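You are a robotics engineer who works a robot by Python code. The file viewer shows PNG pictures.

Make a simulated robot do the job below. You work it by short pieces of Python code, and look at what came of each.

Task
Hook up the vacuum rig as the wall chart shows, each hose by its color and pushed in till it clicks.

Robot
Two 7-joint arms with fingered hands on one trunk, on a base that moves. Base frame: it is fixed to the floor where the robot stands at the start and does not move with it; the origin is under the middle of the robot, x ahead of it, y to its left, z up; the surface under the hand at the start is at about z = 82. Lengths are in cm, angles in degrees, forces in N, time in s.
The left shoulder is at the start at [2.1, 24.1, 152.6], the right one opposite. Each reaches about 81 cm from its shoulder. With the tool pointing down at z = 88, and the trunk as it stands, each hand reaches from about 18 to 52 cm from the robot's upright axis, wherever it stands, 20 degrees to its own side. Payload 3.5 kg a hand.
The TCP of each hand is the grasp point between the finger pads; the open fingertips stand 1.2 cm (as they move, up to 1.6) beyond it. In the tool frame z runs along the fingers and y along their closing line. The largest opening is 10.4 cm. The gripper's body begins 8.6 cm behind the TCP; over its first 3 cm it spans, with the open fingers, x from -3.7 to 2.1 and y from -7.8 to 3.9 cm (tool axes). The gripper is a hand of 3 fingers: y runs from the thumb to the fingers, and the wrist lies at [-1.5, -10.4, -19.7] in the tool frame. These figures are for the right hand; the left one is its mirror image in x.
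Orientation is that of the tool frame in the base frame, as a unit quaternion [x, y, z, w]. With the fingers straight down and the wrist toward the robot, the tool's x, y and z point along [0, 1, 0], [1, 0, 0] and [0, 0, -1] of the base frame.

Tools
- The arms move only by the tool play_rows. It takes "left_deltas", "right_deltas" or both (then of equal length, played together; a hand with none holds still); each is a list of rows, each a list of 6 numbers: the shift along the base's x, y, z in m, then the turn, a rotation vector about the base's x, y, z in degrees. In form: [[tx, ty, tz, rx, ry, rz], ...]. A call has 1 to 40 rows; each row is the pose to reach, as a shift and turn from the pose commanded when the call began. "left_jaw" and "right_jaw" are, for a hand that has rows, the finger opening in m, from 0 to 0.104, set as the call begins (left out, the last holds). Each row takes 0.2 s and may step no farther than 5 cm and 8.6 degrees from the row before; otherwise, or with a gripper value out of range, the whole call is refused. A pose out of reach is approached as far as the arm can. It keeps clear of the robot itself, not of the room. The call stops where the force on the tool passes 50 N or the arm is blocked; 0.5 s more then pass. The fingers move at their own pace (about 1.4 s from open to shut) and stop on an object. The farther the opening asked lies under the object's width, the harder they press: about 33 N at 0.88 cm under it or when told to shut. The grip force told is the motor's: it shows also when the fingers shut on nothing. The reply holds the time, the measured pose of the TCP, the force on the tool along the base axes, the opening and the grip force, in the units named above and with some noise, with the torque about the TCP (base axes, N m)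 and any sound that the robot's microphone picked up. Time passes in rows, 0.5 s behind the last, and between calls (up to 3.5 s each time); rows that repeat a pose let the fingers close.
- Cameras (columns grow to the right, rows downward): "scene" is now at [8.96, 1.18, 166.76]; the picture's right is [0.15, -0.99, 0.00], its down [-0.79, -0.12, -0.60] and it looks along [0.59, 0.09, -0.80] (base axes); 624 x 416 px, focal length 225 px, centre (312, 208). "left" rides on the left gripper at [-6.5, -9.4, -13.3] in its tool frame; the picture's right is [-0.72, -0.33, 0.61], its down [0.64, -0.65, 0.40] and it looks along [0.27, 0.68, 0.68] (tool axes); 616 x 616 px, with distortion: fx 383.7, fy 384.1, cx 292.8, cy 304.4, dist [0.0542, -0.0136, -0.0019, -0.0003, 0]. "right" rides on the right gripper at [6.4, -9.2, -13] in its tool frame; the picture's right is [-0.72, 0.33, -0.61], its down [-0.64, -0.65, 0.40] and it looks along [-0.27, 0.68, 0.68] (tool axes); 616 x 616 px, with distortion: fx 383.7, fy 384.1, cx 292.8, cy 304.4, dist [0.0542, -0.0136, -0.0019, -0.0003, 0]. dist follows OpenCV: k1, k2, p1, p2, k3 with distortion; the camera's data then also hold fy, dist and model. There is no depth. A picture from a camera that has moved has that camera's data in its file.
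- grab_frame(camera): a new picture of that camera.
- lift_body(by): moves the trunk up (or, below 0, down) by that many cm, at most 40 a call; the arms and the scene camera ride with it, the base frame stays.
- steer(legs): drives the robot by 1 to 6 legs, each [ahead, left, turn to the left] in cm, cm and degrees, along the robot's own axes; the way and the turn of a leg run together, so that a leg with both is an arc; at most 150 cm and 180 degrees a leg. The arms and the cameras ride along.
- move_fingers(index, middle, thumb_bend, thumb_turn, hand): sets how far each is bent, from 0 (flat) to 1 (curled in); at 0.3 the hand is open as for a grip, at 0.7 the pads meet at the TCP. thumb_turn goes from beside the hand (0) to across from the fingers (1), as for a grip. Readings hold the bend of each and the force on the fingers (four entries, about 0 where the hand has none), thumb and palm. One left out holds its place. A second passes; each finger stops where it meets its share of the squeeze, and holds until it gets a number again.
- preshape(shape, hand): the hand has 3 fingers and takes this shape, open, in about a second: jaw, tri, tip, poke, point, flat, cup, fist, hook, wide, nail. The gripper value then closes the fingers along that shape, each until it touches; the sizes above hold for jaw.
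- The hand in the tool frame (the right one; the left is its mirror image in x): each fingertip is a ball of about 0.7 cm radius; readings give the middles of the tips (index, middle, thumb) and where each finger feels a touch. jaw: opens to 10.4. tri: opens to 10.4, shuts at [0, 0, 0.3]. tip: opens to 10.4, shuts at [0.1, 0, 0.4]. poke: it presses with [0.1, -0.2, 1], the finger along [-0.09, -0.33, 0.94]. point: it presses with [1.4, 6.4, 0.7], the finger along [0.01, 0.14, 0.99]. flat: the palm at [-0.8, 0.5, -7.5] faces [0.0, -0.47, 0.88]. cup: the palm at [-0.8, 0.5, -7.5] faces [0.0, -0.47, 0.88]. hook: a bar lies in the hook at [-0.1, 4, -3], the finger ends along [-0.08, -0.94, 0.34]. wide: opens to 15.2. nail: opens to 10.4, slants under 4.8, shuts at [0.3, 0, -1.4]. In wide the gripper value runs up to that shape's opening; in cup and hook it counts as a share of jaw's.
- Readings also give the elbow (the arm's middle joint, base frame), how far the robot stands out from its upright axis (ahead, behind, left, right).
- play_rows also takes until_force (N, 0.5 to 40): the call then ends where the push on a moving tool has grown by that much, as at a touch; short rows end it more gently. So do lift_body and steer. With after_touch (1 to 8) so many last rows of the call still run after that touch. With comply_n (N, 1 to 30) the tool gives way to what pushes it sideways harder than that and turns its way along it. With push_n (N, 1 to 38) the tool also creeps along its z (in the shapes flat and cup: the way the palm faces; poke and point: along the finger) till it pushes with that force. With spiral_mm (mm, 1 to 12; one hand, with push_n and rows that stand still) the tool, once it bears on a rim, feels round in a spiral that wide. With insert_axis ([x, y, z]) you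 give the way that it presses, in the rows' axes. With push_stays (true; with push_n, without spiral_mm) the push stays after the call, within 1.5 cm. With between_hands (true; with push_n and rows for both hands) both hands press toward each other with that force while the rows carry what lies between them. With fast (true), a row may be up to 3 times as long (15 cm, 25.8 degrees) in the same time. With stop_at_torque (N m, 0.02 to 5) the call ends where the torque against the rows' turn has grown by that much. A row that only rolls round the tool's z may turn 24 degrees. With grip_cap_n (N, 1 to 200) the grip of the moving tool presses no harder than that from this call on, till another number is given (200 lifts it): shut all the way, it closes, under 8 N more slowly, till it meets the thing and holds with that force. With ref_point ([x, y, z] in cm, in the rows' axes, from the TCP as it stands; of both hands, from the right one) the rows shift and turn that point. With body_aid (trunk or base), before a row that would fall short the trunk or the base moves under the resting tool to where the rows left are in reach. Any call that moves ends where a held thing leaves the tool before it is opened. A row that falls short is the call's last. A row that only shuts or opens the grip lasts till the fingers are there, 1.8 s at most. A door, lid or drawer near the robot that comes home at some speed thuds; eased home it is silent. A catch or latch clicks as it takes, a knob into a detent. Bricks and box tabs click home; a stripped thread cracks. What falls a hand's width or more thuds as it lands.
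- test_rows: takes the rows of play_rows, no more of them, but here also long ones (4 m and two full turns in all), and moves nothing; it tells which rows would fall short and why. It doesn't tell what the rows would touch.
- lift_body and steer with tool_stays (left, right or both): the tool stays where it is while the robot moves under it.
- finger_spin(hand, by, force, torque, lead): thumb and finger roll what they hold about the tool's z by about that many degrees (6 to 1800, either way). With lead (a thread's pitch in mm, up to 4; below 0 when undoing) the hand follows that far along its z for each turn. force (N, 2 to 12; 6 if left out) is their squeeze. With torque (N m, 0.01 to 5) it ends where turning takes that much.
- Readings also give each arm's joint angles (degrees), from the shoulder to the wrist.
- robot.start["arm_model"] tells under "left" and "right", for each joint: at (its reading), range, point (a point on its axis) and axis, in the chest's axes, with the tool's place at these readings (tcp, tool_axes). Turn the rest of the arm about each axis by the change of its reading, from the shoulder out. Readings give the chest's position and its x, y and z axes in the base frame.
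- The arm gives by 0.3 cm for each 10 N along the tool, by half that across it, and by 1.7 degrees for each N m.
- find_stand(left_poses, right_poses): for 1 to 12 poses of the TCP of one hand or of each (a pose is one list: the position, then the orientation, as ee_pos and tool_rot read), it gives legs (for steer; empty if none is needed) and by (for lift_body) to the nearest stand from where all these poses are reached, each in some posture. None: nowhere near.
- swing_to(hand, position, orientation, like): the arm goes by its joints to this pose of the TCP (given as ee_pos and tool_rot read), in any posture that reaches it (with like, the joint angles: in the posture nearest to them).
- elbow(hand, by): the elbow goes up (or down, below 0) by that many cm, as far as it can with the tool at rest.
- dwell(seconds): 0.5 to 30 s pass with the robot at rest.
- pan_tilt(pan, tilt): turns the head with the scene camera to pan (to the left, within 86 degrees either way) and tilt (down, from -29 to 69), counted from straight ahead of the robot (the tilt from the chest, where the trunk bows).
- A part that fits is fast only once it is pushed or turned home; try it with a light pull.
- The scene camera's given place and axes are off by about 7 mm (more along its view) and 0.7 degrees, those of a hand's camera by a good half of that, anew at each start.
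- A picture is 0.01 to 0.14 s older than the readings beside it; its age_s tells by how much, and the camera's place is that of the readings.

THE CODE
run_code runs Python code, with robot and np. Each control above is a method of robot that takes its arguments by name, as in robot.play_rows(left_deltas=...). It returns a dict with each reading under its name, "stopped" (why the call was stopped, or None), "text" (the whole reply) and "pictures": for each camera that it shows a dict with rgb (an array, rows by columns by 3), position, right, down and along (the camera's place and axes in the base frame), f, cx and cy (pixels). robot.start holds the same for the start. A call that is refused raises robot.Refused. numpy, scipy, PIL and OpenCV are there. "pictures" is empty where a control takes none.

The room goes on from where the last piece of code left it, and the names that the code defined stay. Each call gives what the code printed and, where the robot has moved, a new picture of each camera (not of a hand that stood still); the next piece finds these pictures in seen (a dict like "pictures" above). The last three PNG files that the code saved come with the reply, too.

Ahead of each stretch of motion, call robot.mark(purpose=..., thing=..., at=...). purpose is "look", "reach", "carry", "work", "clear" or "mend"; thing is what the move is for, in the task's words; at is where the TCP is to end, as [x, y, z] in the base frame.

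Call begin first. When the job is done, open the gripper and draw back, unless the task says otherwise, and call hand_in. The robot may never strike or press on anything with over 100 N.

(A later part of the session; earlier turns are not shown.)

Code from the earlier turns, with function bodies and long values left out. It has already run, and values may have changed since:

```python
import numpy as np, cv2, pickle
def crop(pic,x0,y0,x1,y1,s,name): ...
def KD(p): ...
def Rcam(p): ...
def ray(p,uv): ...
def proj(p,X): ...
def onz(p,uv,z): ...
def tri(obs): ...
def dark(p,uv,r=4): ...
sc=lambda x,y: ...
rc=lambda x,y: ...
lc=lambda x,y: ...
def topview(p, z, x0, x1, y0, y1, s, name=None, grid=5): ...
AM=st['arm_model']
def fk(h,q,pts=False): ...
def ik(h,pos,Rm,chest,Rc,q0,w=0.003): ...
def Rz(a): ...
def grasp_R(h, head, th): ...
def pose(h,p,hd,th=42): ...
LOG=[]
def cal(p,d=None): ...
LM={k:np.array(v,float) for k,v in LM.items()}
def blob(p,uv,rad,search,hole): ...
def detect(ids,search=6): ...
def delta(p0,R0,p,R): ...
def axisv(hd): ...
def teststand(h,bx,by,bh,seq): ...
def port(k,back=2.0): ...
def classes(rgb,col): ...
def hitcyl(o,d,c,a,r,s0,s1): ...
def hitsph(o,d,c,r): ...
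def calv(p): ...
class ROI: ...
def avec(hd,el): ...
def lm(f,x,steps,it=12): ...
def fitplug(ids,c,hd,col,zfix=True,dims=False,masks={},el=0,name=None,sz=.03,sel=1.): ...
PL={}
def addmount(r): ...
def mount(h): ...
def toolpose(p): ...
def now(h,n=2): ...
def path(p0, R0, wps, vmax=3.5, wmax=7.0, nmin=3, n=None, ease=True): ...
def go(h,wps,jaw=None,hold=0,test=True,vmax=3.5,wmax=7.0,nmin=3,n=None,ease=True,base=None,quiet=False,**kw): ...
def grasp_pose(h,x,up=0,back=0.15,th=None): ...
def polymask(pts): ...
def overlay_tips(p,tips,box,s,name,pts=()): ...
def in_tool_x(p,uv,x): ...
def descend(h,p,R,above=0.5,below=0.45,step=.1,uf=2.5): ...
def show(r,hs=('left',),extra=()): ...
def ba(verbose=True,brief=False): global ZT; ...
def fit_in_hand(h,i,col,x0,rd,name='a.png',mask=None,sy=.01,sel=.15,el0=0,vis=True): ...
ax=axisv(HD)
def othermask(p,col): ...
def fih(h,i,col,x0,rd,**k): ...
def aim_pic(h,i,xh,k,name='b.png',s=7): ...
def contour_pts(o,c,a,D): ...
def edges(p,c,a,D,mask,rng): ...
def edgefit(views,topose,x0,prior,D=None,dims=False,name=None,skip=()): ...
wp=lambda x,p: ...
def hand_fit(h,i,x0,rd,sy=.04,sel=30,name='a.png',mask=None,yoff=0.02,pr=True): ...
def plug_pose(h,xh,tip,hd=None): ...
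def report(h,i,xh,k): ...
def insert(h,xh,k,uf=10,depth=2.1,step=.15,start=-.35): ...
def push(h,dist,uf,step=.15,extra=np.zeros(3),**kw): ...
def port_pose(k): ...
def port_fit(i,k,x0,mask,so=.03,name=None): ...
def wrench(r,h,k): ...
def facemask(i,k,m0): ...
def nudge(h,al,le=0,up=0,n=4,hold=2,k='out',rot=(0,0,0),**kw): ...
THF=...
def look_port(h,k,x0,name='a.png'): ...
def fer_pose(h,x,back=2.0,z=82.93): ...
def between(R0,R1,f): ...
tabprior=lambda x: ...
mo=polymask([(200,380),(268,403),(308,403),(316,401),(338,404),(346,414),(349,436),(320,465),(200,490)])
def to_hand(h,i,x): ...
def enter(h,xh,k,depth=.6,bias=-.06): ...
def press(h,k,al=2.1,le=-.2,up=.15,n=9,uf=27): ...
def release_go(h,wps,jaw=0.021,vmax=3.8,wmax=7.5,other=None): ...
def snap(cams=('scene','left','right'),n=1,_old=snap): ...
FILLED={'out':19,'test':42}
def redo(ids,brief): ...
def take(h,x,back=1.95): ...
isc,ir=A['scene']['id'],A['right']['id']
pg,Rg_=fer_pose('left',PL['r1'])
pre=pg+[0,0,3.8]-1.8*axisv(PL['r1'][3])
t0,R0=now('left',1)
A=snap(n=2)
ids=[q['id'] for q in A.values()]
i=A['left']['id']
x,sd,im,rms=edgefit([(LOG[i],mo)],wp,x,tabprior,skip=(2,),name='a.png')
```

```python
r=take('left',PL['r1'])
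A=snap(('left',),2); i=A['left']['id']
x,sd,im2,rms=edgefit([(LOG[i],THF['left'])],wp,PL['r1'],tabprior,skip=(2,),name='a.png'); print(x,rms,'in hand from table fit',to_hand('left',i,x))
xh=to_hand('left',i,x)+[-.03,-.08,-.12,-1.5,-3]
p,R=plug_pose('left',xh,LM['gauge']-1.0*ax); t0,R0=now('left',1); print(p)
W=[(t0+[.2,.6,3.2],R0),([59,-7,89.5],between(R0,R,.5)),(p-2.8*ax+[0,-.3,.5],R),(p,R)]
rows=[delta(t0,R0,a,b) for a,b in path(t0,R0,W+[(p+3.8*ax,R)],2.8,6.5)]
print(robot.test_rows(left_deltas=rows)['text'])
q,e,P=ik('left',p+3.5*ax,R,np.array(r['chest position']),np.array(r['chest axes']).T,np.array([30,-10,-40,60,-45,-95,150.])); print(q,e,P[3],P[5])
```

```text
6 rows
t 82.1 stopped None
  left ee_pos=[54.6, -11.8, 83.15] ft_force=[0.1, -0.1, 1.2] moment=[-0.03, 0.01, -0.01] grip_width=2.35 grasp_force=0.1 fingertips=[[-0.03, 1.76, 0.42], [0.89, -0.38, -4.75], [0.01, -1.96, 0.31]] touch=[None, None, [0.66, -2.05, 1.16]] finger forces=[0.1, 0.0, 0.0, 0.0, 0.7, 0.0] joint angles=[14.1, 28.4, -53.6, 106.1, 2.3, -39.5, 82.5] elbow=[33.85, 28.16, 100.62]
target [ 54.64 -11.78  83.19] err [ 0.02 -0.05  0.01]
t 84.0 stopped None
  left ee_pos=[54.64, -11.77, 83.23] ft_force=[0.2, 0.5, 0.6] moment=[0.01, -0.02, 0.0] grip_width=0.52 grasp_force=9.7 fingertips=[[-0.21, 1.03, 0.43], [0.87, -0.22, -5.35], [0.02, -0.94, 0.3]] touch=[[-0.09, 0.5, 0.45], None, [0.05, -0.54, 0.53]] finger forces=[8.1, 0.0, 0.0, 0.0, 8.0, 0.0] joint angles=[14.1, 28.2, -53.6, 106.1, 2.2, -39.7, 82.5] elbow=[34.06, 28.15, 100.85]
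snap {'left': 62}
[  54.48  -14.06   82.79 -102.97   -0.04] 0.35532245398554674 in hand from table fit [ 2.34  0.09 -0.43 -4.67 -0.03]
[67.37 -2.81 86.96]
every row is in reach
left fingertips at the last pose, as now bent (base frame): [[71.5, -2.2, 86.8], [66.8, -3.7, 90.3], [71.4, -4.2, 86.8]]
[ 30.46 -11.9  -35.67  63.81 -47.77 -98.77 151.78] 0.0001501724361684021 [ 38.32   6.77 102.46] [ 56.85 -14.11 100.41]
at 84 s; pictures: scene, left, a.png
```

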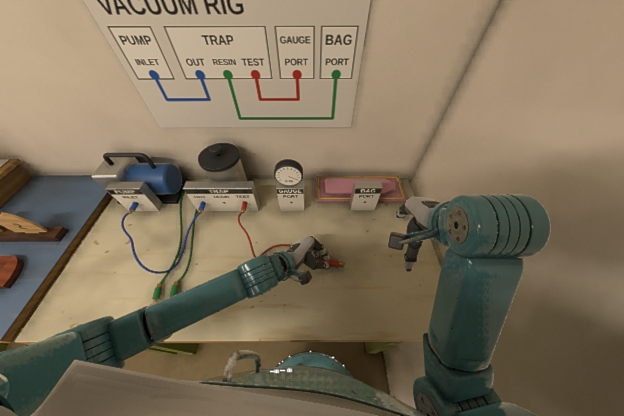

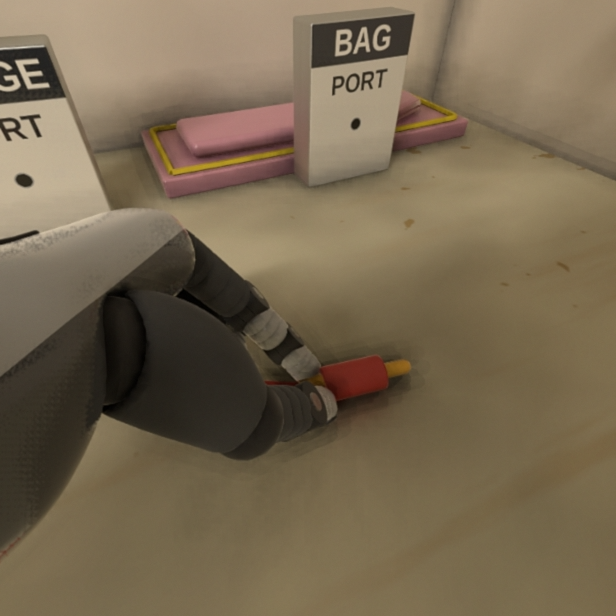

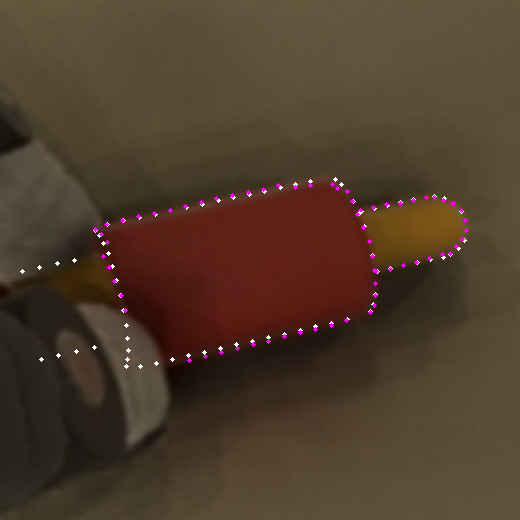

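```python
robot.mark(purpose='carry',thing='red hose',at=list(p))
r=go('left',W,vmax=2.8,wmax=6.5,hold=1)
print('target',p,'now',now('left',1)[0])
A=snap(n=2); ids=[q['id'] for q in A.values()]; redo(ids[:2],['gauge']); i=A['left']['id']
xh,im=hand_fit('left',i,xh,r,sy=.003,mask=THF['left'],yoff=0.12); report('left',i,xh,'gauge')
aim_pic('left',i,xh,'gauge')
```

```text
21 rows
t 88.6 stopped None
  left ee_pos=[67.44, -2.88, 86.88] ft_force=[0.7, -0.8, -0.8] moment=[0.0, 0.0, -0.01] grip_width=0.32 grasp_force=4.8 fingertips=[[-0.07, 0.93, 0.41], [0.83, -0.33, -5.55], [0.02, -0.94, 0.3]] touch=[[0.05, 0.55, 0.52], None, [0.08, -0.43, 0.5]] finger forces=[4.4, 0.0, 0.0, 0.0, 4.2, 0.0] joint angles=[30.1, -5.1, -49.0, 72.2, -37.2, -108.5, 157.2] elbow=[38.59, 9.56, 101.65]
target [67.37 -2.81 86.96] now [67.37 -3.1  87.  ]
snap {'scene': 63, 'left': 64, 'right': 65}
gauge [73.57 -2.91 86.53] +- [0.04 0.03 0.04] 21
63 scene 12 med 0.06 [ 0.   -0.01  0.01 -0.   -0.   -0.  ] {} ['resin', 'gauge', 'bag']
64 left 5 med 0.18 [ 0.03 -0.01  0.06 -0.01 -0.    0.01] {} ['resin', 'gauge']
64 in hand [ 2.26 -0.03 -0.6  -4.14 -6.37] +- [0.01 0.01 0.01 0.18 0.23] rms 0.31 pinch [ 0.25  0.12 -0.26] centre [69.66 -3.01 86.53] tip [72.52 -3.08 86.37]
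tip vs hole: depth -1.04 left -0.22 up -0.16 yaw 2.0 pitch -3.1
hole from tip: along 1.10 left 0.23 up 0.15 plug heading -1.3 pitch -3.1
at 89 s; pictures: scene, left, a.png, b.png
```

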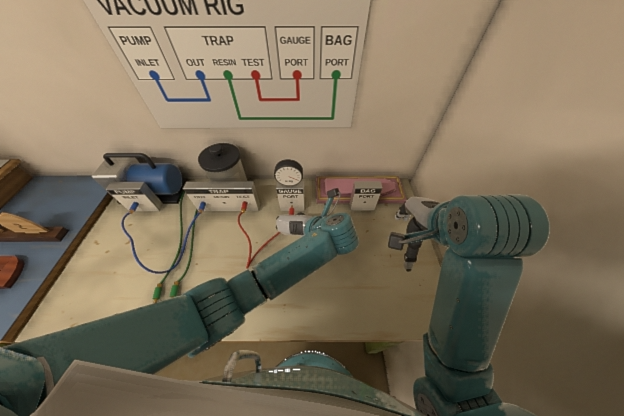

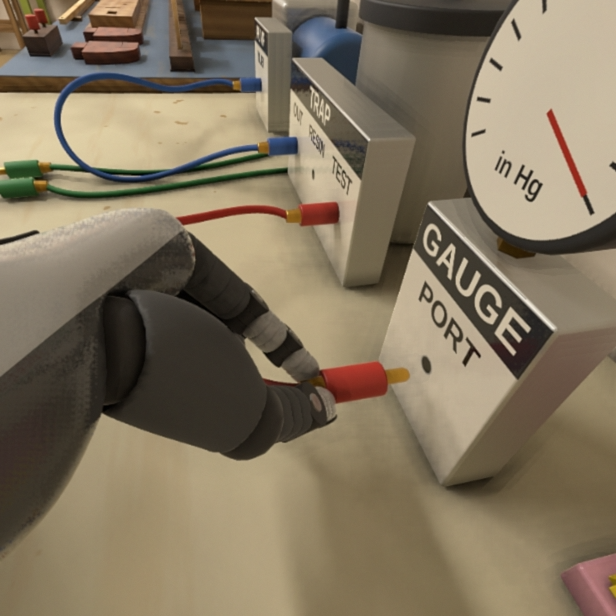

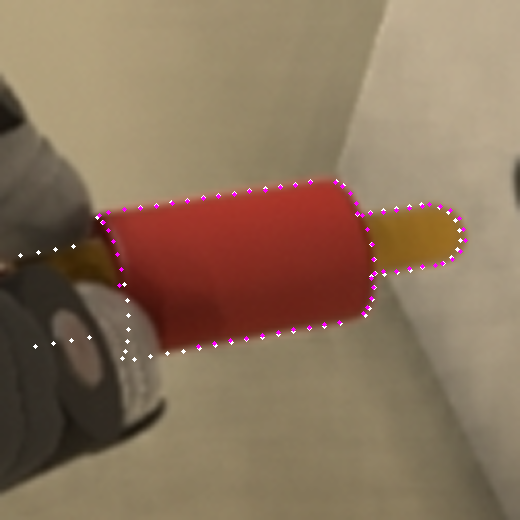

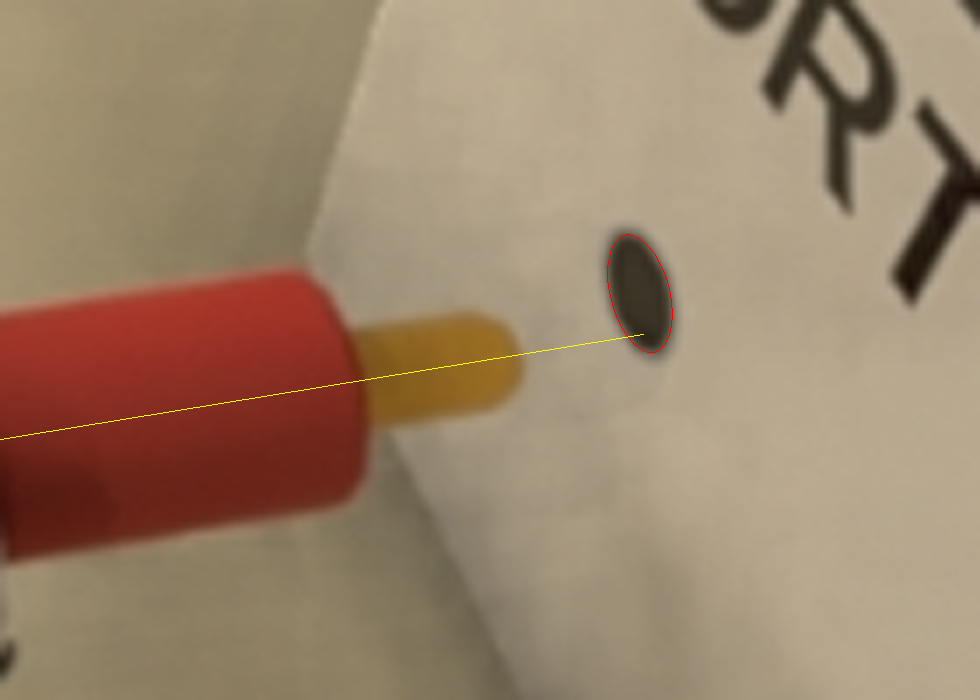

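```python
xh,im=hand_fit('left',i,xh,r,sy=.003,sel=.5,mask=THF['left'],yoff=0.12); report('left',i,xh,'gauge')
robot.mark(purpose='work',thing='red hose',at=list(plug_pose('left',xh,LM['gauge']+1.45*ax)[0]))
FILLED['gauge']=len(LOG)
r=enter('left',xh,'gauge',depth=.65)
x=look_port('left','gauge',[.4,0,0,0,0]); i=len(LOG)-1
x2,im=hand_fit('left',i,xh,r,sy=.003,mask=facemask(i,'gauge',THF['left']),yoff=0.13,name='b.png'); report('left',i,x2,'gauge')
```

```text
64 in hand [ 2.2  -0.08 -0.52 -5.82 -3.05] +- [0.01 0.01 0.01 0.19 0.3 ] rms 0.45 pinch [ 0.25  0.12 -0.26] centre [69.6  -3.07 86.61] tip [72.46 -3.22 86.62]
tip vs hole: depth -1.09 left -0.37 up 0.09 yaw 0.3 pitch 0.2
t 90.9 stopped None
  left ee_pos=[68.87, -2.7, 86.91] ft_force=[-2.2, 0.5, 0.4] moment=[0.0, 0.05, 0.0] grip_width=0.39 grasp_force=10.0 fingertips=[[-0.07, 0.93, 0.41], [0.89, -0.27, -5.8], [0.17, -0.89, 0.38]] touch=[[0.02, 0.53, 0.47], None, [0.12, -0.41, 0.47]] finger forces=[7.3, 0.1, 0.0, 0.0, 7.3, 0.0] joint angles=[37.0, -1.4, -57.2, 69.2, -25.0, -109.6, 162.6] elbow=[41.94, 10.86, 103.48]
  F along,left,up [-2.22  0.37  0.4 ]  M at hole (roll,pitch,yaw) [-0.    0.06 -0.02]
target [69.13 -2.86 86.93] now [68.94 -2.85 86.87]
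snap {'left': 66}
66 depth,left,up,yaw,pitch [ 0.39  0.01 -0.03  2.17 -1.66] +- [0.02 0.01 0.02 0.5  0.63] rms 0.29 centre [71.11 -2.85 86.57]
66 in hand [ 2.23  0.02 -0.56 -3.83 -3.83] +- [0.01 0.01 0.01 0.21 0.29] rms 0.23 pinch [ 0.22  0.15 -0.33] centre [71.19 -2.74 86.41] tip [74.05 -2.82 86.35]
tip vs hole: depth 0.47 left 0.12 up -0.18 yaw 1.7 pitch -1.2
at 91 s; pictures: scene, left, a.png, b.png
```

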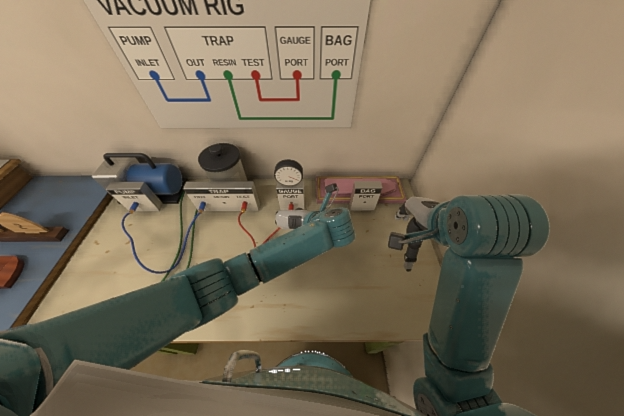

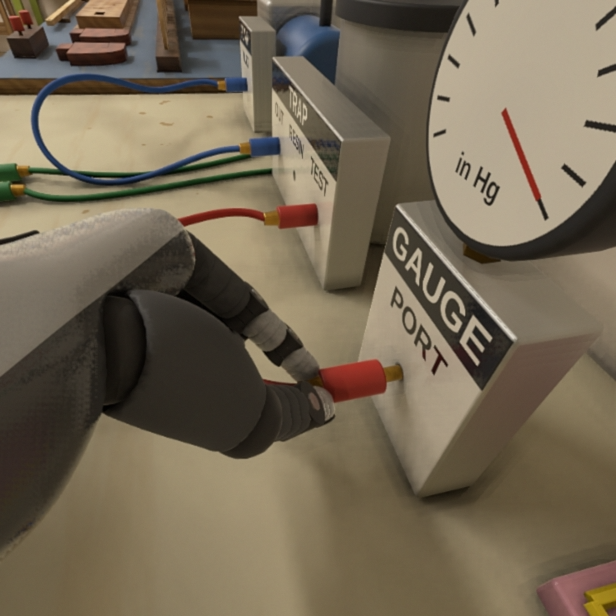

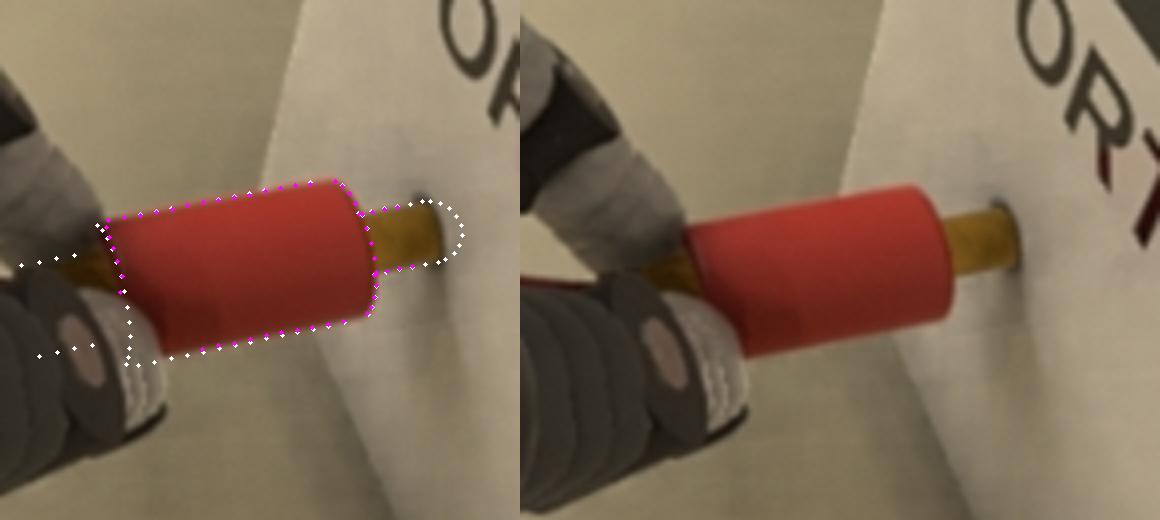

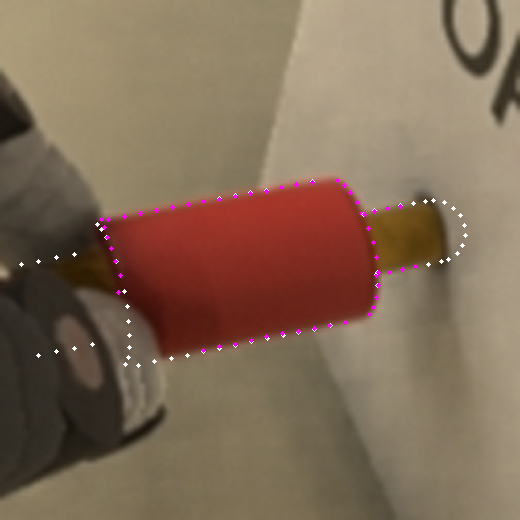

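```python
r=press('left','gauge',al=2.1,le=-.22,up=.12)
x=look_port('left','gauge',[1.3,0,0,0,0])
```

```text
t 93.3 stopped None
  left ee_pos=[70.23, -3.06, 87.02] ft_force=[-21.4, 2.9, 2.0] moment=[0.03, 0.07, 0.17] grip_width=0.45 grasp_force=4.9 fingertips=[[-0.11, 1.05, 0.47], [0.8, -0.38, -5.45], [0.3, -0.82, 0.12]] touch=[[-0.26, 0.92, 0.67], None, [0.15, -0.37, 0.4]] finger forces=[17.9, 0.0, 0.0, 0.0, 7.4, 0.0] joint angles=[41.7, -1.6, -60.7, 64.6, -18.5, -108.8, 165.0] elbow=[43.48, 10.24, 104.65]
  > heard: snap
  F along,left,up [-21.61   1.72   1.52]  M at hole (roll,pitch,yaw) [0.01 0.02 0.04]
snap {'left': 67}
67 depth,left,up,yaw,pitch [ 1.44 -0.03 -0.03 -4.59  7.45] +- [0.02 0.01 0.02 2.55 3.39] rms 0.21 centre [72.18 -2.75 86.32]
at 93 s; pictures: scene, left, a.png
```

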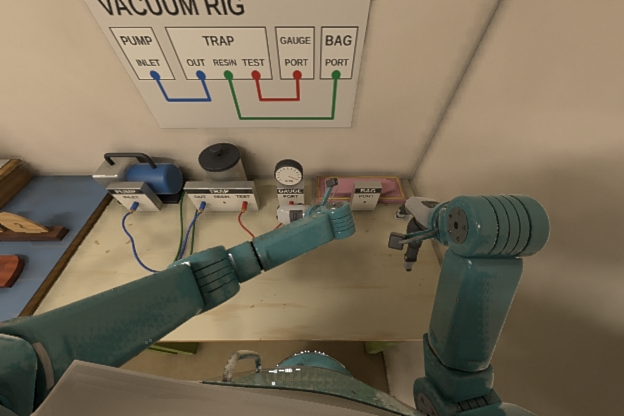

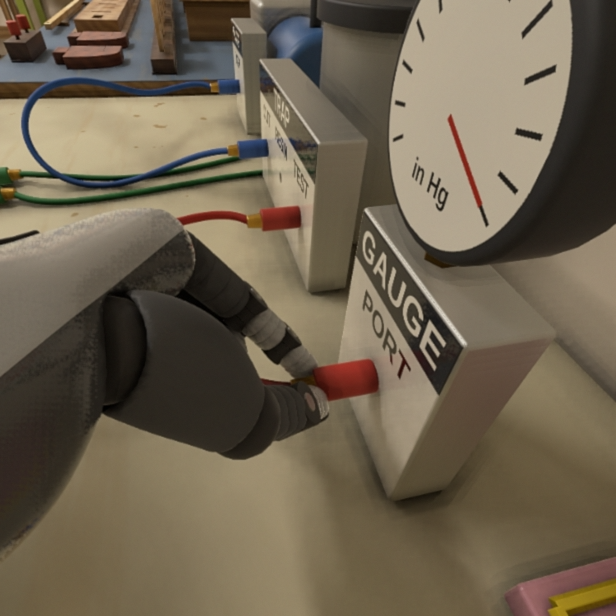

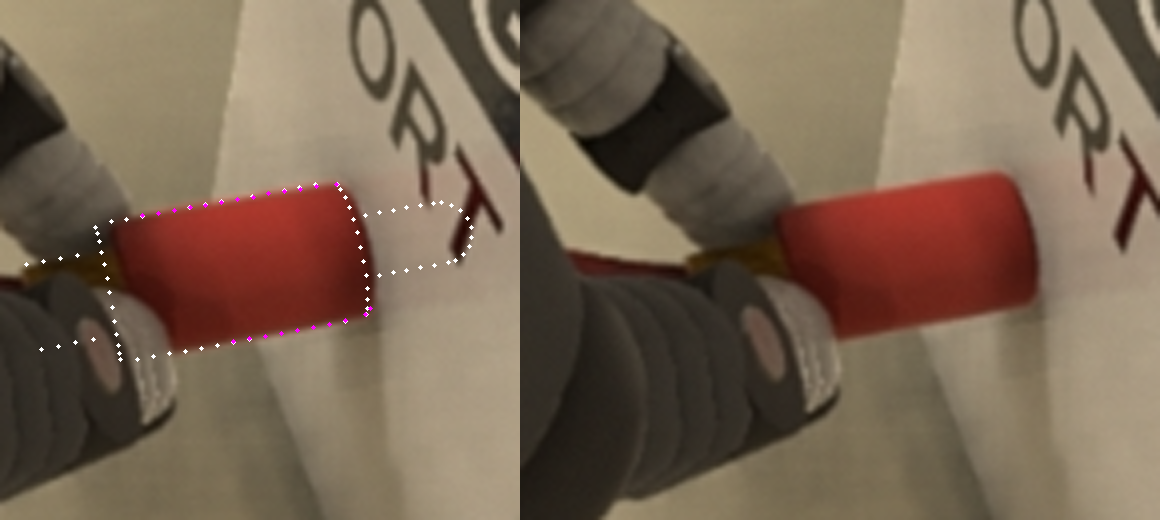

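```python
r=nudge('left',-1.5,.3,-.15,n=4,hold=2,k='gauge')
x=look_port('left','gauge',[1.45,0,0,0,0])
for n in ('g1','g2'):
    x,im=fitplug([57,64],PL[n][:3],PL[n][3],'green',sel=.1); print(n,x,PL[n]); PL[n]=x
t0,R0=now('left',1)
for th in (40,32,25):
    TH=th
    pg,Rg_=fer_pose('left',PL['g2']); pre=pg+[0,0,3.8]-1.8*axisv(PL['g2'][3])
    W=[(t0+[-1.2,0,2.8],R0),([60,8,94],grasp_R('left',-60,th)),([54,20,92],grasp_R('left',-125,th)),(pre,Rg_),(pg,Rg_)]
    ps=path(t0,R0,W,4,7.5); print(th,len(ps),robot.test_rows(left_deltas=[delta(t0,R0,a,b) for a,b in ps])['text'])
    q=np.array(r['left_joint angles'])
    for a,b in ps[::3]+[ps[-1]]: q,e,P=ik('left',a,b,np.array(r['chest position']),np.array(r['chest axes']).T,q)
    print(q,e,P[3],P[5])
TH=40
```

```text
t 95.0 stopped None
  left ee_pos=[69.8, -2.75, 86.91] ft_force=[3.7, -0.7, 0.3] moment=[-0.01, -0.01, 0.01] grip_width=0.3 grasp_force=10.4 fingertips=[[-0.14, 0.91, 0.33], [0.83, -0.31, -5.69], [-0.03, -0.89, 0.28]] touch=[[-0.02, 0.48, 0.51], None, [0.08, -0.46, 0.45]] finger forces=[8.5, 0.0, 0.0, 0.0, 9.2, 0.0] joint angles=[39.5, -0.9, -59.5, 67.3, -21.5, -109.2, 164.6] elbow=[43.01, 10.84, 104.0]
  F along,left,up [ 3.18 -0.39  1.16]  M at hole (roll,pitch,yaw) [-0.01  0.05  0.03]
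snap {'left': 68}
68 depth,left,up,yaw,pitch [ 1.61  0.04  0.01 -3.46  6.03] +- [0.02 0.01 0.02 0.7  0.96] rms 0.28 centre [72.34 -2.73 86.41]
g1 [ 49.12  31.5   82.69 187.86  -0.  ] [ 49.07  31.33  82.45 183.48   0.98]
g2 [ 49.32  27.37  82.81 184.7   -0.  ] [ 49.28  27.46  82.46 183.27   0.77]
40 28 left hand would fall short: row 16 (row 16: the arm can't take that pose from this posture; short by 0.4 cm and 2.0 degrees; another posture of the arm reaches the last pose; with body_aid the robot looks for a place from which the rows are in reach)
left fingertips at the last pose, as now bent (base frame): [[51.1, 26.7, 82.9], [55.6, 28.3, 87.0], [51.1, 28.5, 82.9]]
[ 45.27  58.89 -76.32  55.66 -49.94  85.8   98.35] 8.691013411735239e-09 [ 42.43  38.85 114.56] [64.5  39.05 97.36]
32 28 left hand would fall short: row 24, 25, 26, 27, 28 (row 24: joint 1 at its end (1 is at the shoulder); short by 0.7 cm and 4.0 degrees; another posture of the arm reaches the last pose; with body_aid the robot looks for a place from which the rows are in reach)
left fingertips at the last pose, as now bent (base frame): [[51.1, 26.7, 82.9], [55.0, 28.2, 87.6], [51.1, 28.5, 82.9]]
[ 34.22  64.21 -60.95  67.85 -57.1   79.18 100.13] 2.0465185155348415e-09 [ 39.44  41.21 115.05] [62.36 38.88 99.18]
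25 28 every row is in reach
left fingertips at the last pose, as now bent (base frame): [[51.1, 26.7, 82.9], [54.4, 28.2, 88.0], [51.1, 28.5, 82.9]]
[-65.   122.98  -0.01  92.01   3.41  45.16  62.42] 4.484899280685781 [ 46.63  38.91 130.79] [ 57.52  38.24 105.02]
at 95 s; pictures: scene, left, a.png
```

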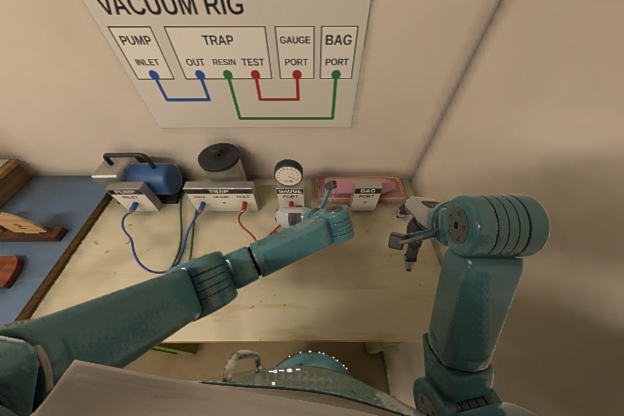

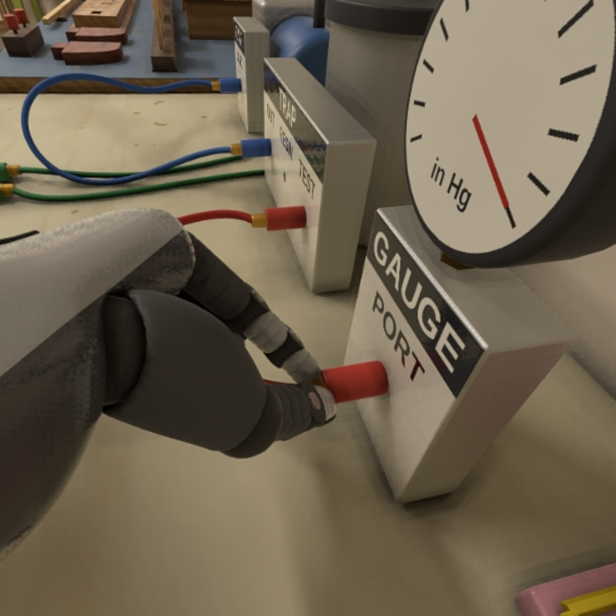

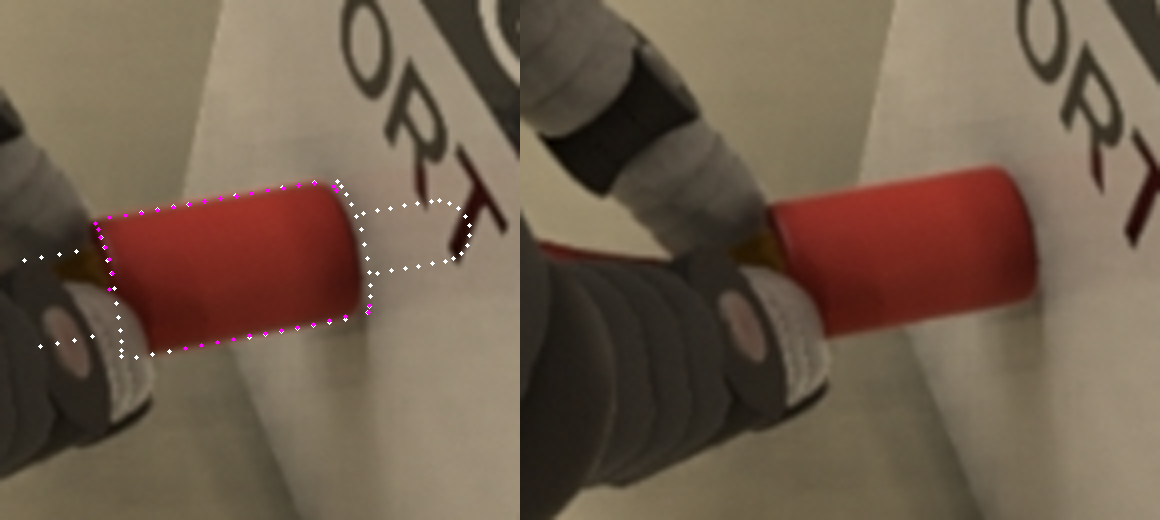

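```python
def chest(r): return np.array(r['chest position']),np.array(r['chest axes']).T
def fkw(h,q,ch):
    T,R,P=fk(h,q,True); return ch[1]@T+ch[0],ch[1]@R,P@ch[1].T+ch[0]
ch=chest(r); qn=np.array(r['left_joint angles'])
def showjp(h,qa,qb,ch,n=10):
    for f in np.linspace(0,1,n+1):
        q=qa+(qb-qa)*f; T,R,P=fkw(h,q,ch); a=R@grasp_R(h,0,TH).T@np.array([1,0,0])
        print('  %.1f'%f,T.round(1),'plug heading %.0f pitch %.0f'%(np.degrees(np.arctan2(a[1],a[0])),np.degrees(np.arcsin(a[2]))),'elbow',P[3].round(0),'wrist',P[5].round(0),'j6 %.0f'%q[5])
TH=36
pg,Rg_=fer_pose('left',PL['g2']); pre=pg+[0,0,4.5]-1.8*axisv(PL['g2'][3])
qa=ik('left',t0+[-3,0,7],R0,*ch,qn)[0]
for seed in ([35,50,-65,65,-55,85,100],[35,35,-45,65,-70,90,100],[40,65,-75,65,-45,80,100]):
    qb,e,P=ik('left',pre,Rg_,*ch,np.array(seed,float)); print(qb,e)
qb,e,P=ik('left',pre,Rg_,*ch,np.array([35,50,-65,65,-55,85,100.]))
print(qa); showjp('left',qa,qb,ch)
pr,Rr_=plug_pose('left',np.array([2.25,0,-.55,-3,-3]),LM['resin']-5*ax+[0,0,2.5])
qc,e,P=ik('left',pr,Rr_,*ch,np.array([15,20,-35,100,-30,-88,130.])); print(qc,e)
qb2=ik('left',pg+[0,-1,7],Rg_,*ch,qb)[0]; showjp('left',qb2,qc,ch)
t=robot.test_rows(left_deltas=[[0,0,.02,0,0,0]]); print({k:v for k,v in t.items() if k!='pictures'})
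```

```text
[ 40.96  64.41 -61.62  66.25 -56.4   87.53 105.47] 0.00030899099147721
[ 29.99  60.34 -41.34  66.25 -66.58  93.69 108.82] 0.0009124174104713764
[ 48.4   65.7  -73.85  66.26 -50.93  84.58 103.3 ] 0.00012689466035483265
[  27.3    -8.36  -41.62   86.    -48.56 -114.    141.4 ]
  0.0 [66.8 -2.8 94. ] plug heading 3 pitch 7 elbow [ 37.   9. 101.] wrist [ 53. -14. 107.] j6 -114
  0.1 [73.6 -3.5 94.6] plug heading -16 pitch 16 elbow [ 39.  12. 101.] wrist [ 55. -11. 104.] j6 -94
  0.2 [78.1 -4.8 95.2] plug heading -37 pitch 19 elbow [ 40.  16. 101.] wrist [ 57.  -7. 102.] j6 -74
  0.3 [80.4 -6.3 94.9] plug heading -58 pitch 16 elbow [ 41.  19. 102.] wrist [ 59.  -2. 100.] j6 -54
  0.4 [80.5 -7.  93.4] plug heading -77 pitch 8 elbow [ 42.  23. 103.] wrist [61.  3. 98.] j6 -33
  0.5 [78.8 -6.1 90.7] plug heading -95 pitch -1 elbow [ 43.  26. 105.] wrist [63.  8. 97.] j6 -13
  0.6 [75.5 -3.  87.5] plug heading -112 pitch -10 elbow [ 43.  30. 106.] wrist [64. 14. 97.] j6 7
  0.7 [70.9  2.4 84.7] plug heading -130 pitch -16 elbow [ 43.  33. 108.] wrist [65. 20. 97.] j6 27
  0.8 [65.5  9.8 83.4] plug heading -148 pitch -16 elbow [ 43.  36. 111.] wrist [66. 26. 98.] j6 47
  0.9 [59.5 18.5 84.2] plug heading -164 pitch -10 elbow [ 42.  39. 113.] wrist [ 66.  33. 100.] j6 67
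  1.0 [53.3 27.7 87.7] plug heading -175 pitch 0 elbow [ 41.  41. 116.] wrist [ 65.  39. 103.] j6 88
[   5.53   21.6   -25.4   114.52  -32.4  -102.31  134.05] 0.0005350637034107353
  0.0 [51.5 26.5 90.2] plug heading -175 pitch 0 elbow [ 39.  43. 118.] wrist [ 63.  38. 105.] j6 84
  0.1 [56.5 18.5 88.1] plug heading -164 pitch -9 elbow [ 40.  42. 116.] wrist [ 63.  33. 103.] j6 65
  0.2 [61.4 11.3 88.2] plug heading -149 pitch -13 elbow [ 40.  40. 114.] wrist [ 63.  29. 102.] j6 47
  0.3 [66.1  5.9 89.8] plug heading -132 pitch -11 elbow [ 40.  39. 111.] wrist [ 61.  25. 101.] j6 28
  0.4 [70.4  2.9 92.2] plug heading -115 pitch -6 elbow [ 39.  37. 109.] wrist [ 60.  21. 101.] j6 9
  0.5 [73.9  2.3 94.5] plug heading -98 pitch 2 elbow [ 38.  36. 107.] wrist [ 59.  18. 100.] j6 -9
  0.6 [76.1  4.  95.9] plug heading -80 pitch 10 elbow [ 37.  34. 105.] wrist [ 57.  15. 101.] j6 -28
  0.7 [76.6  7.4 95.8] plug heading -60 pitch 16 elbow [ 36.  32. 103.] wrist [ 55.  12. 101.] j6 -46
  0.8 [74.9 11.5 94.4] plug heading -39 pitch 17 elbow [ 34.  30. 102.] wrist [ 54.  10. 102.] j6 -65
  0.9 [70.9 15.4 92.1] plug heading -19 pitch 12 elbow [ 32.  29. 100.] wrist [ 52.   9. 103.] j6 -84
  1.0 [64.7 18.5 89.4] plug heading -0 pitch 3 elbow [31. 27. 99.] wrist [ 51.   8. 104.] j6 -102
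{'stopped': None, 'text': 'every row is in reach\nleft fingertips at the last pose, as now bent (base frame): [[70.0, -1.8, 88.6], [65.2, -3.2, 92.5], [69.9, -3.6, 88.7]]', 'every row is in reach': '', 'left fingertips at the last pose, as now bent (base frame)': [[70.0, -1.8, 88.6], [65.2, -3.2, 92.5], [69.9, -3.6, 88.7]]}
at 95 s; pictures: scene
```

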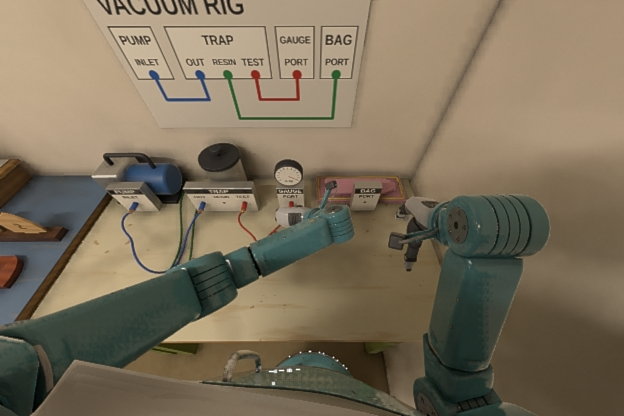

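```python
def track(h,ps,q,ch,every=3):
    out=[]
    for a,b in ps:
        q,e,P=ik(h,a,b,*ch,q); out.append((q,e,P))
    for j in list(range(0,len(ps),every))+[len(ps)-1]: print('   ',j+1,out[j][0].round(0),round(out[j][1],2),'elbow',out[j][2][3].round(0))
    return q
def tr(h,t0,R0,ps): return robot.test_rows(**{h+'_deltas':[delta(t0,R0,a,b) for a,b in ps]})['text'].split('\n')[0]
for th,tm,zm in ((36,20,96),(36,10,96),(40,20,96),(32,15,95)):
    TH=th
    pg,Rg_=fer_pose('left',PL['g2']); pre=pg+[0,0,3.8]-1.8*axisv(PL['g2'][3])
    W=[(t0+[-1.2,0,2.8],R0),([60,8,zm],grasp_R('left',-60,tm+5)),([54,20,zm-1],grasp_R('left',-125,tm)),(pre,Rg_),(pg,Rg_)]
    ps=path(t0,R0,W,4,7.5); print((th,tm,zm),len(ps),tr('left',t0,R0,ps))
    if (th,tm)==(36,20): track('left',ps,qn,ch)
TH=40
```

```text
(36, 20, 96) 29 left hand would fall short: row 26, 27, 28, 29 (row 26: joint 1 at its end (1 is at the shoulder); short by 1.7 cm and 7.0 degrees; another posture of the arm reaches the last pose; with body_aid the robot looks for a place from which the rows are in reach)
    1 [  39.   -1.  -59.   71.  -23. -112.  163.] 0.0 elbow [ 43.  11. 104.]
    4 [  29.    7.  -53.   99.  -32. -114.  138.] 0.0 elbow [ 39.  16. 101.]
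    7 [  25.   24.  -52.  123.  -19. -110.  122.] 0.0 elbow [ 39.  25. 102.]
    10 [ 21.  45. -46. 137.   1. -96. 111.] 0.0 elbow [ 38.  35. 106.]
    13 [ 14.  69. -41. 141.  14. -68. 103.] 0.0 elbow [ 35.  44. 116.]
    16 [ 10.  91. -43. 137.  21. -32.  93.] 0.0 elbow [ 34.  47. 127.]
    19 [-17. 108. -25. 127.  32.  -1.  73.] 0.0 elbow [ 37.  45. 134.]
    22 [-41. 121. -15. 107.  23.  32.  76.] 0.0 elbow [ 43.  41. 136.]
    25 [-65. 126.  -0.  83.  12.  57.  75.] 0.38 elbow [ 48.  38. 131.]
    28 [-65. 126.  -0.  88.   2.  55.  71.] 6.47 elbow [ 48.  38. 131.]
    29 [-65. 125.  -0.  90.   1.  53.  71.] 7.12 elbow [ 47.  38. 131.]
(36, 10, 96) 30 left hand would fall short: row 27, 28, 29, 30 (row 27: joint 1 at its end (1 is at the shoulder); short by 1.4 cm and 6.0 degrees; another posture of the arm reaches the last pose; with body_aid the robot looks for a place from which the rows are in reach)
(40, 20, 96) 29 left hand would fall short: row 25, 26, 27, 28, 29 (row 25: joint 1 at its end (1 is at the shoulder); short by 0.6 cm and 2.0 degrees; another posture of the arm reaches the last pose; with body_aid the robot looks for a place from which the rows are in reach)
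(32, 15, 95) 29 left hand would fall short: row 26, 27, 28, 29 (row 26: joint 1 at its end (1 is at the shoulder); short by 0.9 cm and 4.0 degrees; another posture of the arm reaches the last pose; with body_aid the robot looks for a place from which the rows are in reach)
at 95 s; pictures: scene
```

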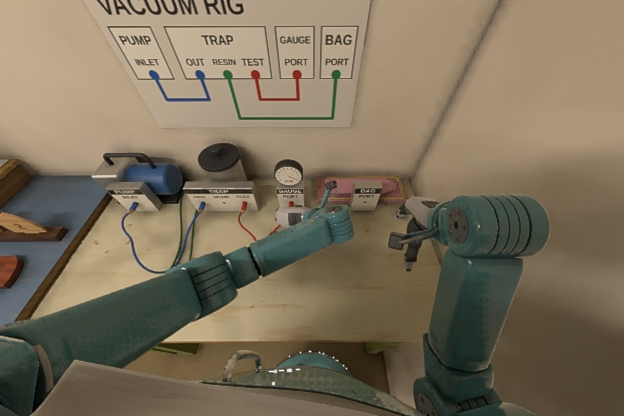

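```python
import time
AX={h:np.array(AM[h]['axis'])/np.linalg.norm(AM[h]['axis'],axis=1,keepdims=True) for h in AM}
def fkJ(h,q):
    m=AM[h]; R=np.eye(3); t=np.zeros(3); P=np.zeros((7,3)); A=np.zeros((7,3))
    for i in range(7):
        p=np.array(m['point'][i]); P[i]=R@p+t; A[i]=R@AX[h][i]
        Ri=cv2.Rodrigues(AX[h][i]*np.radians(q[i]-m['at'][i]))[0]; t=R@(p-Ri@p)+t; R=R@Ri
    T=R@np.array(m['tcp'])+t
    return T,R@np.array(m['tool_axes']).T,np.vstack([np.cross(A,T-P).T,30*A.T]),P
def trackf(h,ps,q,ch):
    rg=np.array(AM[h]['range']); Q=[];E=[];EL=[]; q=np.array(q,float)
    for a,b in ps:
        pc=ch[1].T@(a-ch[0]); Rc=ch[1].T@b
        for it in range(4):
            T,R,J,P=fkJ(h,q); e=np.r_[pc-T,30*cv2.Rodrigues(Rc@R.T)[0].ravel()]
            if it==3: break
            q=np.clip(q+np.degrees(J.T@np.linalg.solve(J@J.T+1.0*np.eye(6),e)),rg[:,0],rg[:,1])
        Q.append(q);E.append(np.linalg.norm(e));EL.append(ch[1]@P[3]+ch[0])
    return np.array(Q),np.array(E),np.array(EL)
def cost(h,Q,E,q0):
    rg=np.array(AM[h]['range']); d=np.diff(np.vstack([q0,Q]),axis=0); mg=np.minimum(Q-rg[:,0],rg[:,1]-Q)[4:]
    return (np.abs(d)*[2,2,1.5,1.5,1,1,1]).sum()+300*E.max()+4*np.clip(12-mg,0,None).max()+6*max(0,np.abs(d).max()-12)
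rng=np.random.default_rng(0); TH=38
pg,Rg_=fer_pose('left',PL['g2']); pre=pg+[0,0,3.8]-1.8*axisv(PL['g2'][3])
res=[]; T0=time.time()
while time.time()-T0<25:
    v=[rng.uniform(56,66),rng.uniform(-3,14),rng.uniform(90,97),rng.uniform(25,60),rng.uniform(50,64),rng.uniform(5,30),rng.uniform(88,96),rng.uniform(20,60)]
    W=[(t0+[-1.2,0,2.8],R0),(v[:3],grasp_R('left',-60,v[3])),(v[4:7],grasp_R('left',-120,v[7])),(pre,Rg_),(pg,Rg_)]
    ps=path(t0,R0,W,4,7.5); Q,E,EL=trackf('left',ps,qn,ch); res.append((cost('left',Q,E,qn),v,W,ps,Q,EL))
res.sort(key=lambda x:x[0]); print(len(res))
for c,v,W,ps,Q,EL in res[:6]: print(round(c),np.round(v),Q[-1].round(),'max step',np.abs(np.diff(Q,axis=0)).max().round(),'elbow top',EL[:,2].max().round(),len(ps),tr('left',t0,R0,ps)[:120])
print(res[0][4][::2].round())
TH=40
```

```text
419
820 [65.  4. 91. 56. 63.  6. 90. 45.] [  58.   61. -100.   59.  -37.   78.   93.] max step 11.0 elbow top 119.0 28 every row is in reach
869 [63. -1. 93. 58. 57.  9. 94. 51.] [ 49.  61. -83.  59. -46.  82.  97.] max step 12.0 elbow top 121.0 28 every row is in reach
878 [65.  2. 96. 59. 60. 12. 92. 51.] [ 41.  60. -69.  59. -54.  85. 100.] max step 12.0 elbow top 118.0 28 every row is in reach
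902 [65. -3. 91. 59. 58.  8. 88. 36.] [  70.   59. -122.   59.  -24.   75.   87.] max step 12.0 elbow top 123.0 29 every row is in reach
909 [63.  1. 91. 51. 59. 16. 89. 47.] [ 37.  59. -61.  59. -58.  87. 101.] max step 14.0 elbow top 118.0 28 every row is in reach
910 [65.  5. 91. 40. 62. 10. 91. 59.] [  60.   61. -104.   59.  -35.   78.   92.] max step 13.0 elbow top 119.0 29 every row is in reach
[[  39.   -0.  -60.   71.  -22. -112.  164.]
 [  37.    8.  -63.   88.  -22. -113.  158.]
 [  33.   21.  -67.  103.  -22. -103.  155.]
 [  31.   35.  -69.  114.  -21.  -88.  154.]
 [  30.   48.  -71.  118.  -23.  -68.  156.]
 [  32.   58.  -73.  117.  -26.  -47.  157.]
 [  36.   63.  -76.  113.  -24.  -28.  152.]
 [  45.   66.  -82.  107.  -20.   -9.  145.]
 [  59.   64.  -95.   98.  -20.    9.  141.]
 [  64.   62.  -99.   90.  -24.   26.  138.]
 [  64.   63.  -97.   80.  -26.   47.  127.]
 [  63.   64.  -97.   69.  -29.   66.  114.]
 [  63.   64.  -99.   61.  -35.   80.  101.]
 [  60.   62. -100.   60.  -38.   79.   94.]]
at 95 s; pictures: scene
```

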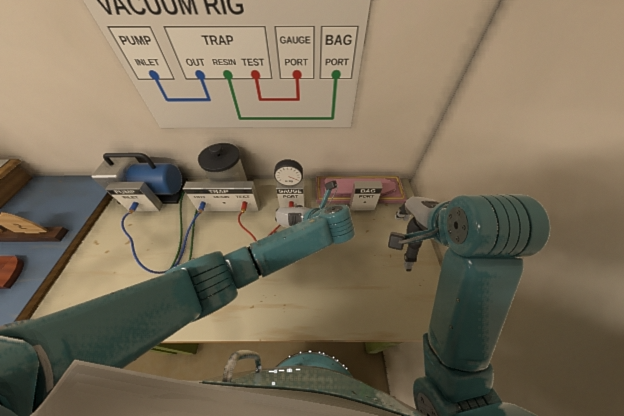

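```python
TH=38
best=res[0]; v=best[1]
W1=[(t0+[-1.2,0,2.8],R0),(np.array(v[:3])+[-.5,0,1.5],grasp_R('left',-60,v[3])),(np.array(v[4:7])+[-.5,0,1.5],grasp_R('left',-120,v[7])),(pre,Rg_)]
ps1=path(t0,R0,W1+[(pg,Rg_)],4,7.5); Q1,E1,EL1=trackf('left',ps1,qn,ch); print(cost('left',Q1,E1,qn),Q1[-1].round(),tr('left',t0,R0,ps1))
xh0=np.array([2.25,0,-.55,-3,-3])
def search_carry(h,tg0,Rg0,q0,pp,Rp,heads,lo,hi,secs=20):
    res=[];T0=time.time()
    while time.time()-T0<secs:
        v=rng.uniform(lo,hi)
        W=[(tg0+[0,0,3.2],Rg0)]+[(v[4*j:4*j+3],grasp_R(h,hd,v[4*j+3])) for j,hd in enumerate(heads)]+[(pp-2.8*ax+[0,0,.6],Rp),(pp,Rp)]
        ps=path(tg0,Rg0,W,3,7); Q,E,EL=trackf(h,ps+[(pp+3.5*ax,Rp)],q0,ch)
        L=np.linalg.norm(np.diff([tg0]+[a for a,b in ps],axis=0),axis=1).sum()
        res.append((cost(h,Q,E,q0)+4*L,v,W,ps,Q,EL))
    res.sort(key=lambda x:x[0]); return res
pp,Rp=plug_pose('left',xh0,LM['resin']-1.0*ax)
res2=search_carry('left',pg,Rg_,Q1[-1],pp,Rp,(-120,-60),[52,8,88,30,56,8,88,30],[63,24,95,58,66,22,95,58])
for c,v,W,ps,Q,EL in res2[:5]: print(round(c),np.round(v),Q[-1].round(),'max step',np.abs(np.diff(Q,axis=0)).max().round(),'elbow top',EL[:,2].max().round(),len(ps),tr('left',t0,R0,ps1[::2]+[ps1[-1]]+ps[1::2]+[(pp+3.5*ax,Rp)])[:120])
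print(res2[0][4][::3].round())
```

```text
928.0709831529418 [  65.   60. -113.   59.  -30.   76.   90.] every row is in reach
940 [61. 16. 89. 41. 63. 18. 89. 33.] [  38.   38.  -64.   95.   -2. -100.  166.] max step 12.0 elbow top 123.0 30 every row is in reach
986 [63. 13. 88. 42. 62. 18. 88. 35.] [  32.   35.  -55.   95.   -8. -100.  160.] max step 13.0 elbow top 121.0 30 every row is in reach
1005 [63. 11. 91. 43. 61. 11. 91. 43.] [  37.   38.  -62.   95.   -3. -100.  165.] max step 11.0 elbow top 122.0 30 every row is in reach
1015 [59. 10. 94. 48. 65. 12. 93. 46.] [  38.   38.  -64.   95.   -2. -100.  166.] max step 12.0 elbow top 123.0 30 every row is in reach
1015 [62.  8. 91. 54. 66. 19. 91. 36.] [  35.   37.  -59.   95.   -5. -100.  163.] max step 11.0 elbow top 121.0 31 every row is in reach
[[  67.   61. -114.   62.  -30.   76.   91.]
 [  71.   70. -113.   72.  -27.   69.  102.]
 [  71.   71. -111.   81.  -20.   51.  115.]
 [  70.   73. -109.   91.  -13.   29.  123.]
 [  62.   79. -103.  105.   -4.    4.  123.]
 [  35.   81.  -77.  115.   -8.  -21.  134.]
 [  33.   77.  -75.  123.   -7.  -49.  143.]
 [  31.   67.  -73.  124.   -8.  -73.  153.]
 [  30.   56.  -70.  120.   -7.  -94.  162.]
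 [  31.   43.  -65.  109.   -5. -108.  170.]
 [  38.   38.  -64.   95.   -2. -100.  166.]]
at 95 s; pictures: scene
```

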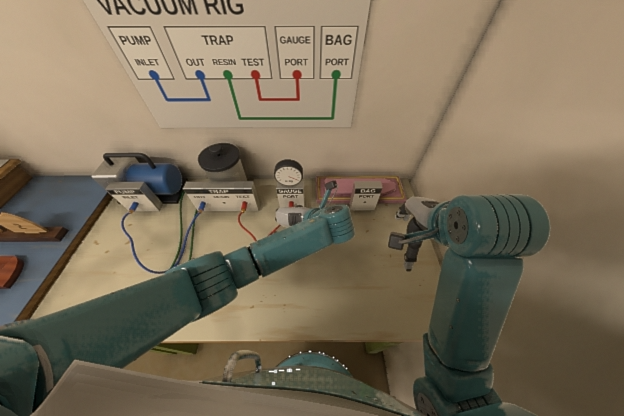

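```python
robot.mark(purpose='reach',thing='green hose',at=list(pg))
r=release_go('left',W1,vmax=4,wmax=7.5)
A=snap(n=2); ids=[q['id'] for q in A.values()]; redo(ids[:2],['resin']); i=A['left']['id']
x,im=fitplug([i],PL['g2'][:3],PL['g2'][3],'green',masks={i:mo},sel=.1)
x,sd,im,rms=edgefit([(LOG[i],mo)],wp,x,tabprior,skip=(2,),name='a.png'); print(x,sd,rms); PL['g2']=x
```

```text
28 rows
t 102.2 stopped None
  left ee_pos=[53.26, 27.73, 86.85] ft_force=[-0.1, 0.8, 0.1] moment=[0.0, 0.0, 0.0] grip_width=2.24 grasp_force=0.1 fingertips=[[0.03, 1.8, 0.34], [0.95, -0.34, -4.76], [0.03, -1.88, 0.37]] touch=None finger forces=[0.0, 0.0, 0.0, 0.1, 0.1, 0.0] joint angles=[74.9, 61.7, -119.7, 62.0, -28.3, 78.3, 92.1] elbow=[45.22, 39.2, 120.7]
snap {'scene': 69, 'left': 70, 'right': 71}
resin [74.79 18.01 86.51] +- [0.02 0.02 0.03] 22
69 scene 14 med 0.08 [ 0.01 -0.02 -0.   -0.   -0.   -0.  ] {'s13': 6.5} ['resin', 'bag']
70 left 8 med 0.13 [-0.02  0.02  0.01  0.03  0.01  0.01] {} ['bag']
[ 49.46  27.48  82.8  183.41   0.27] [0.01 0.01 0.02 0.15 0.18] 0.30752956747390015
at 102 s; pictures: scene, left, a.png
```

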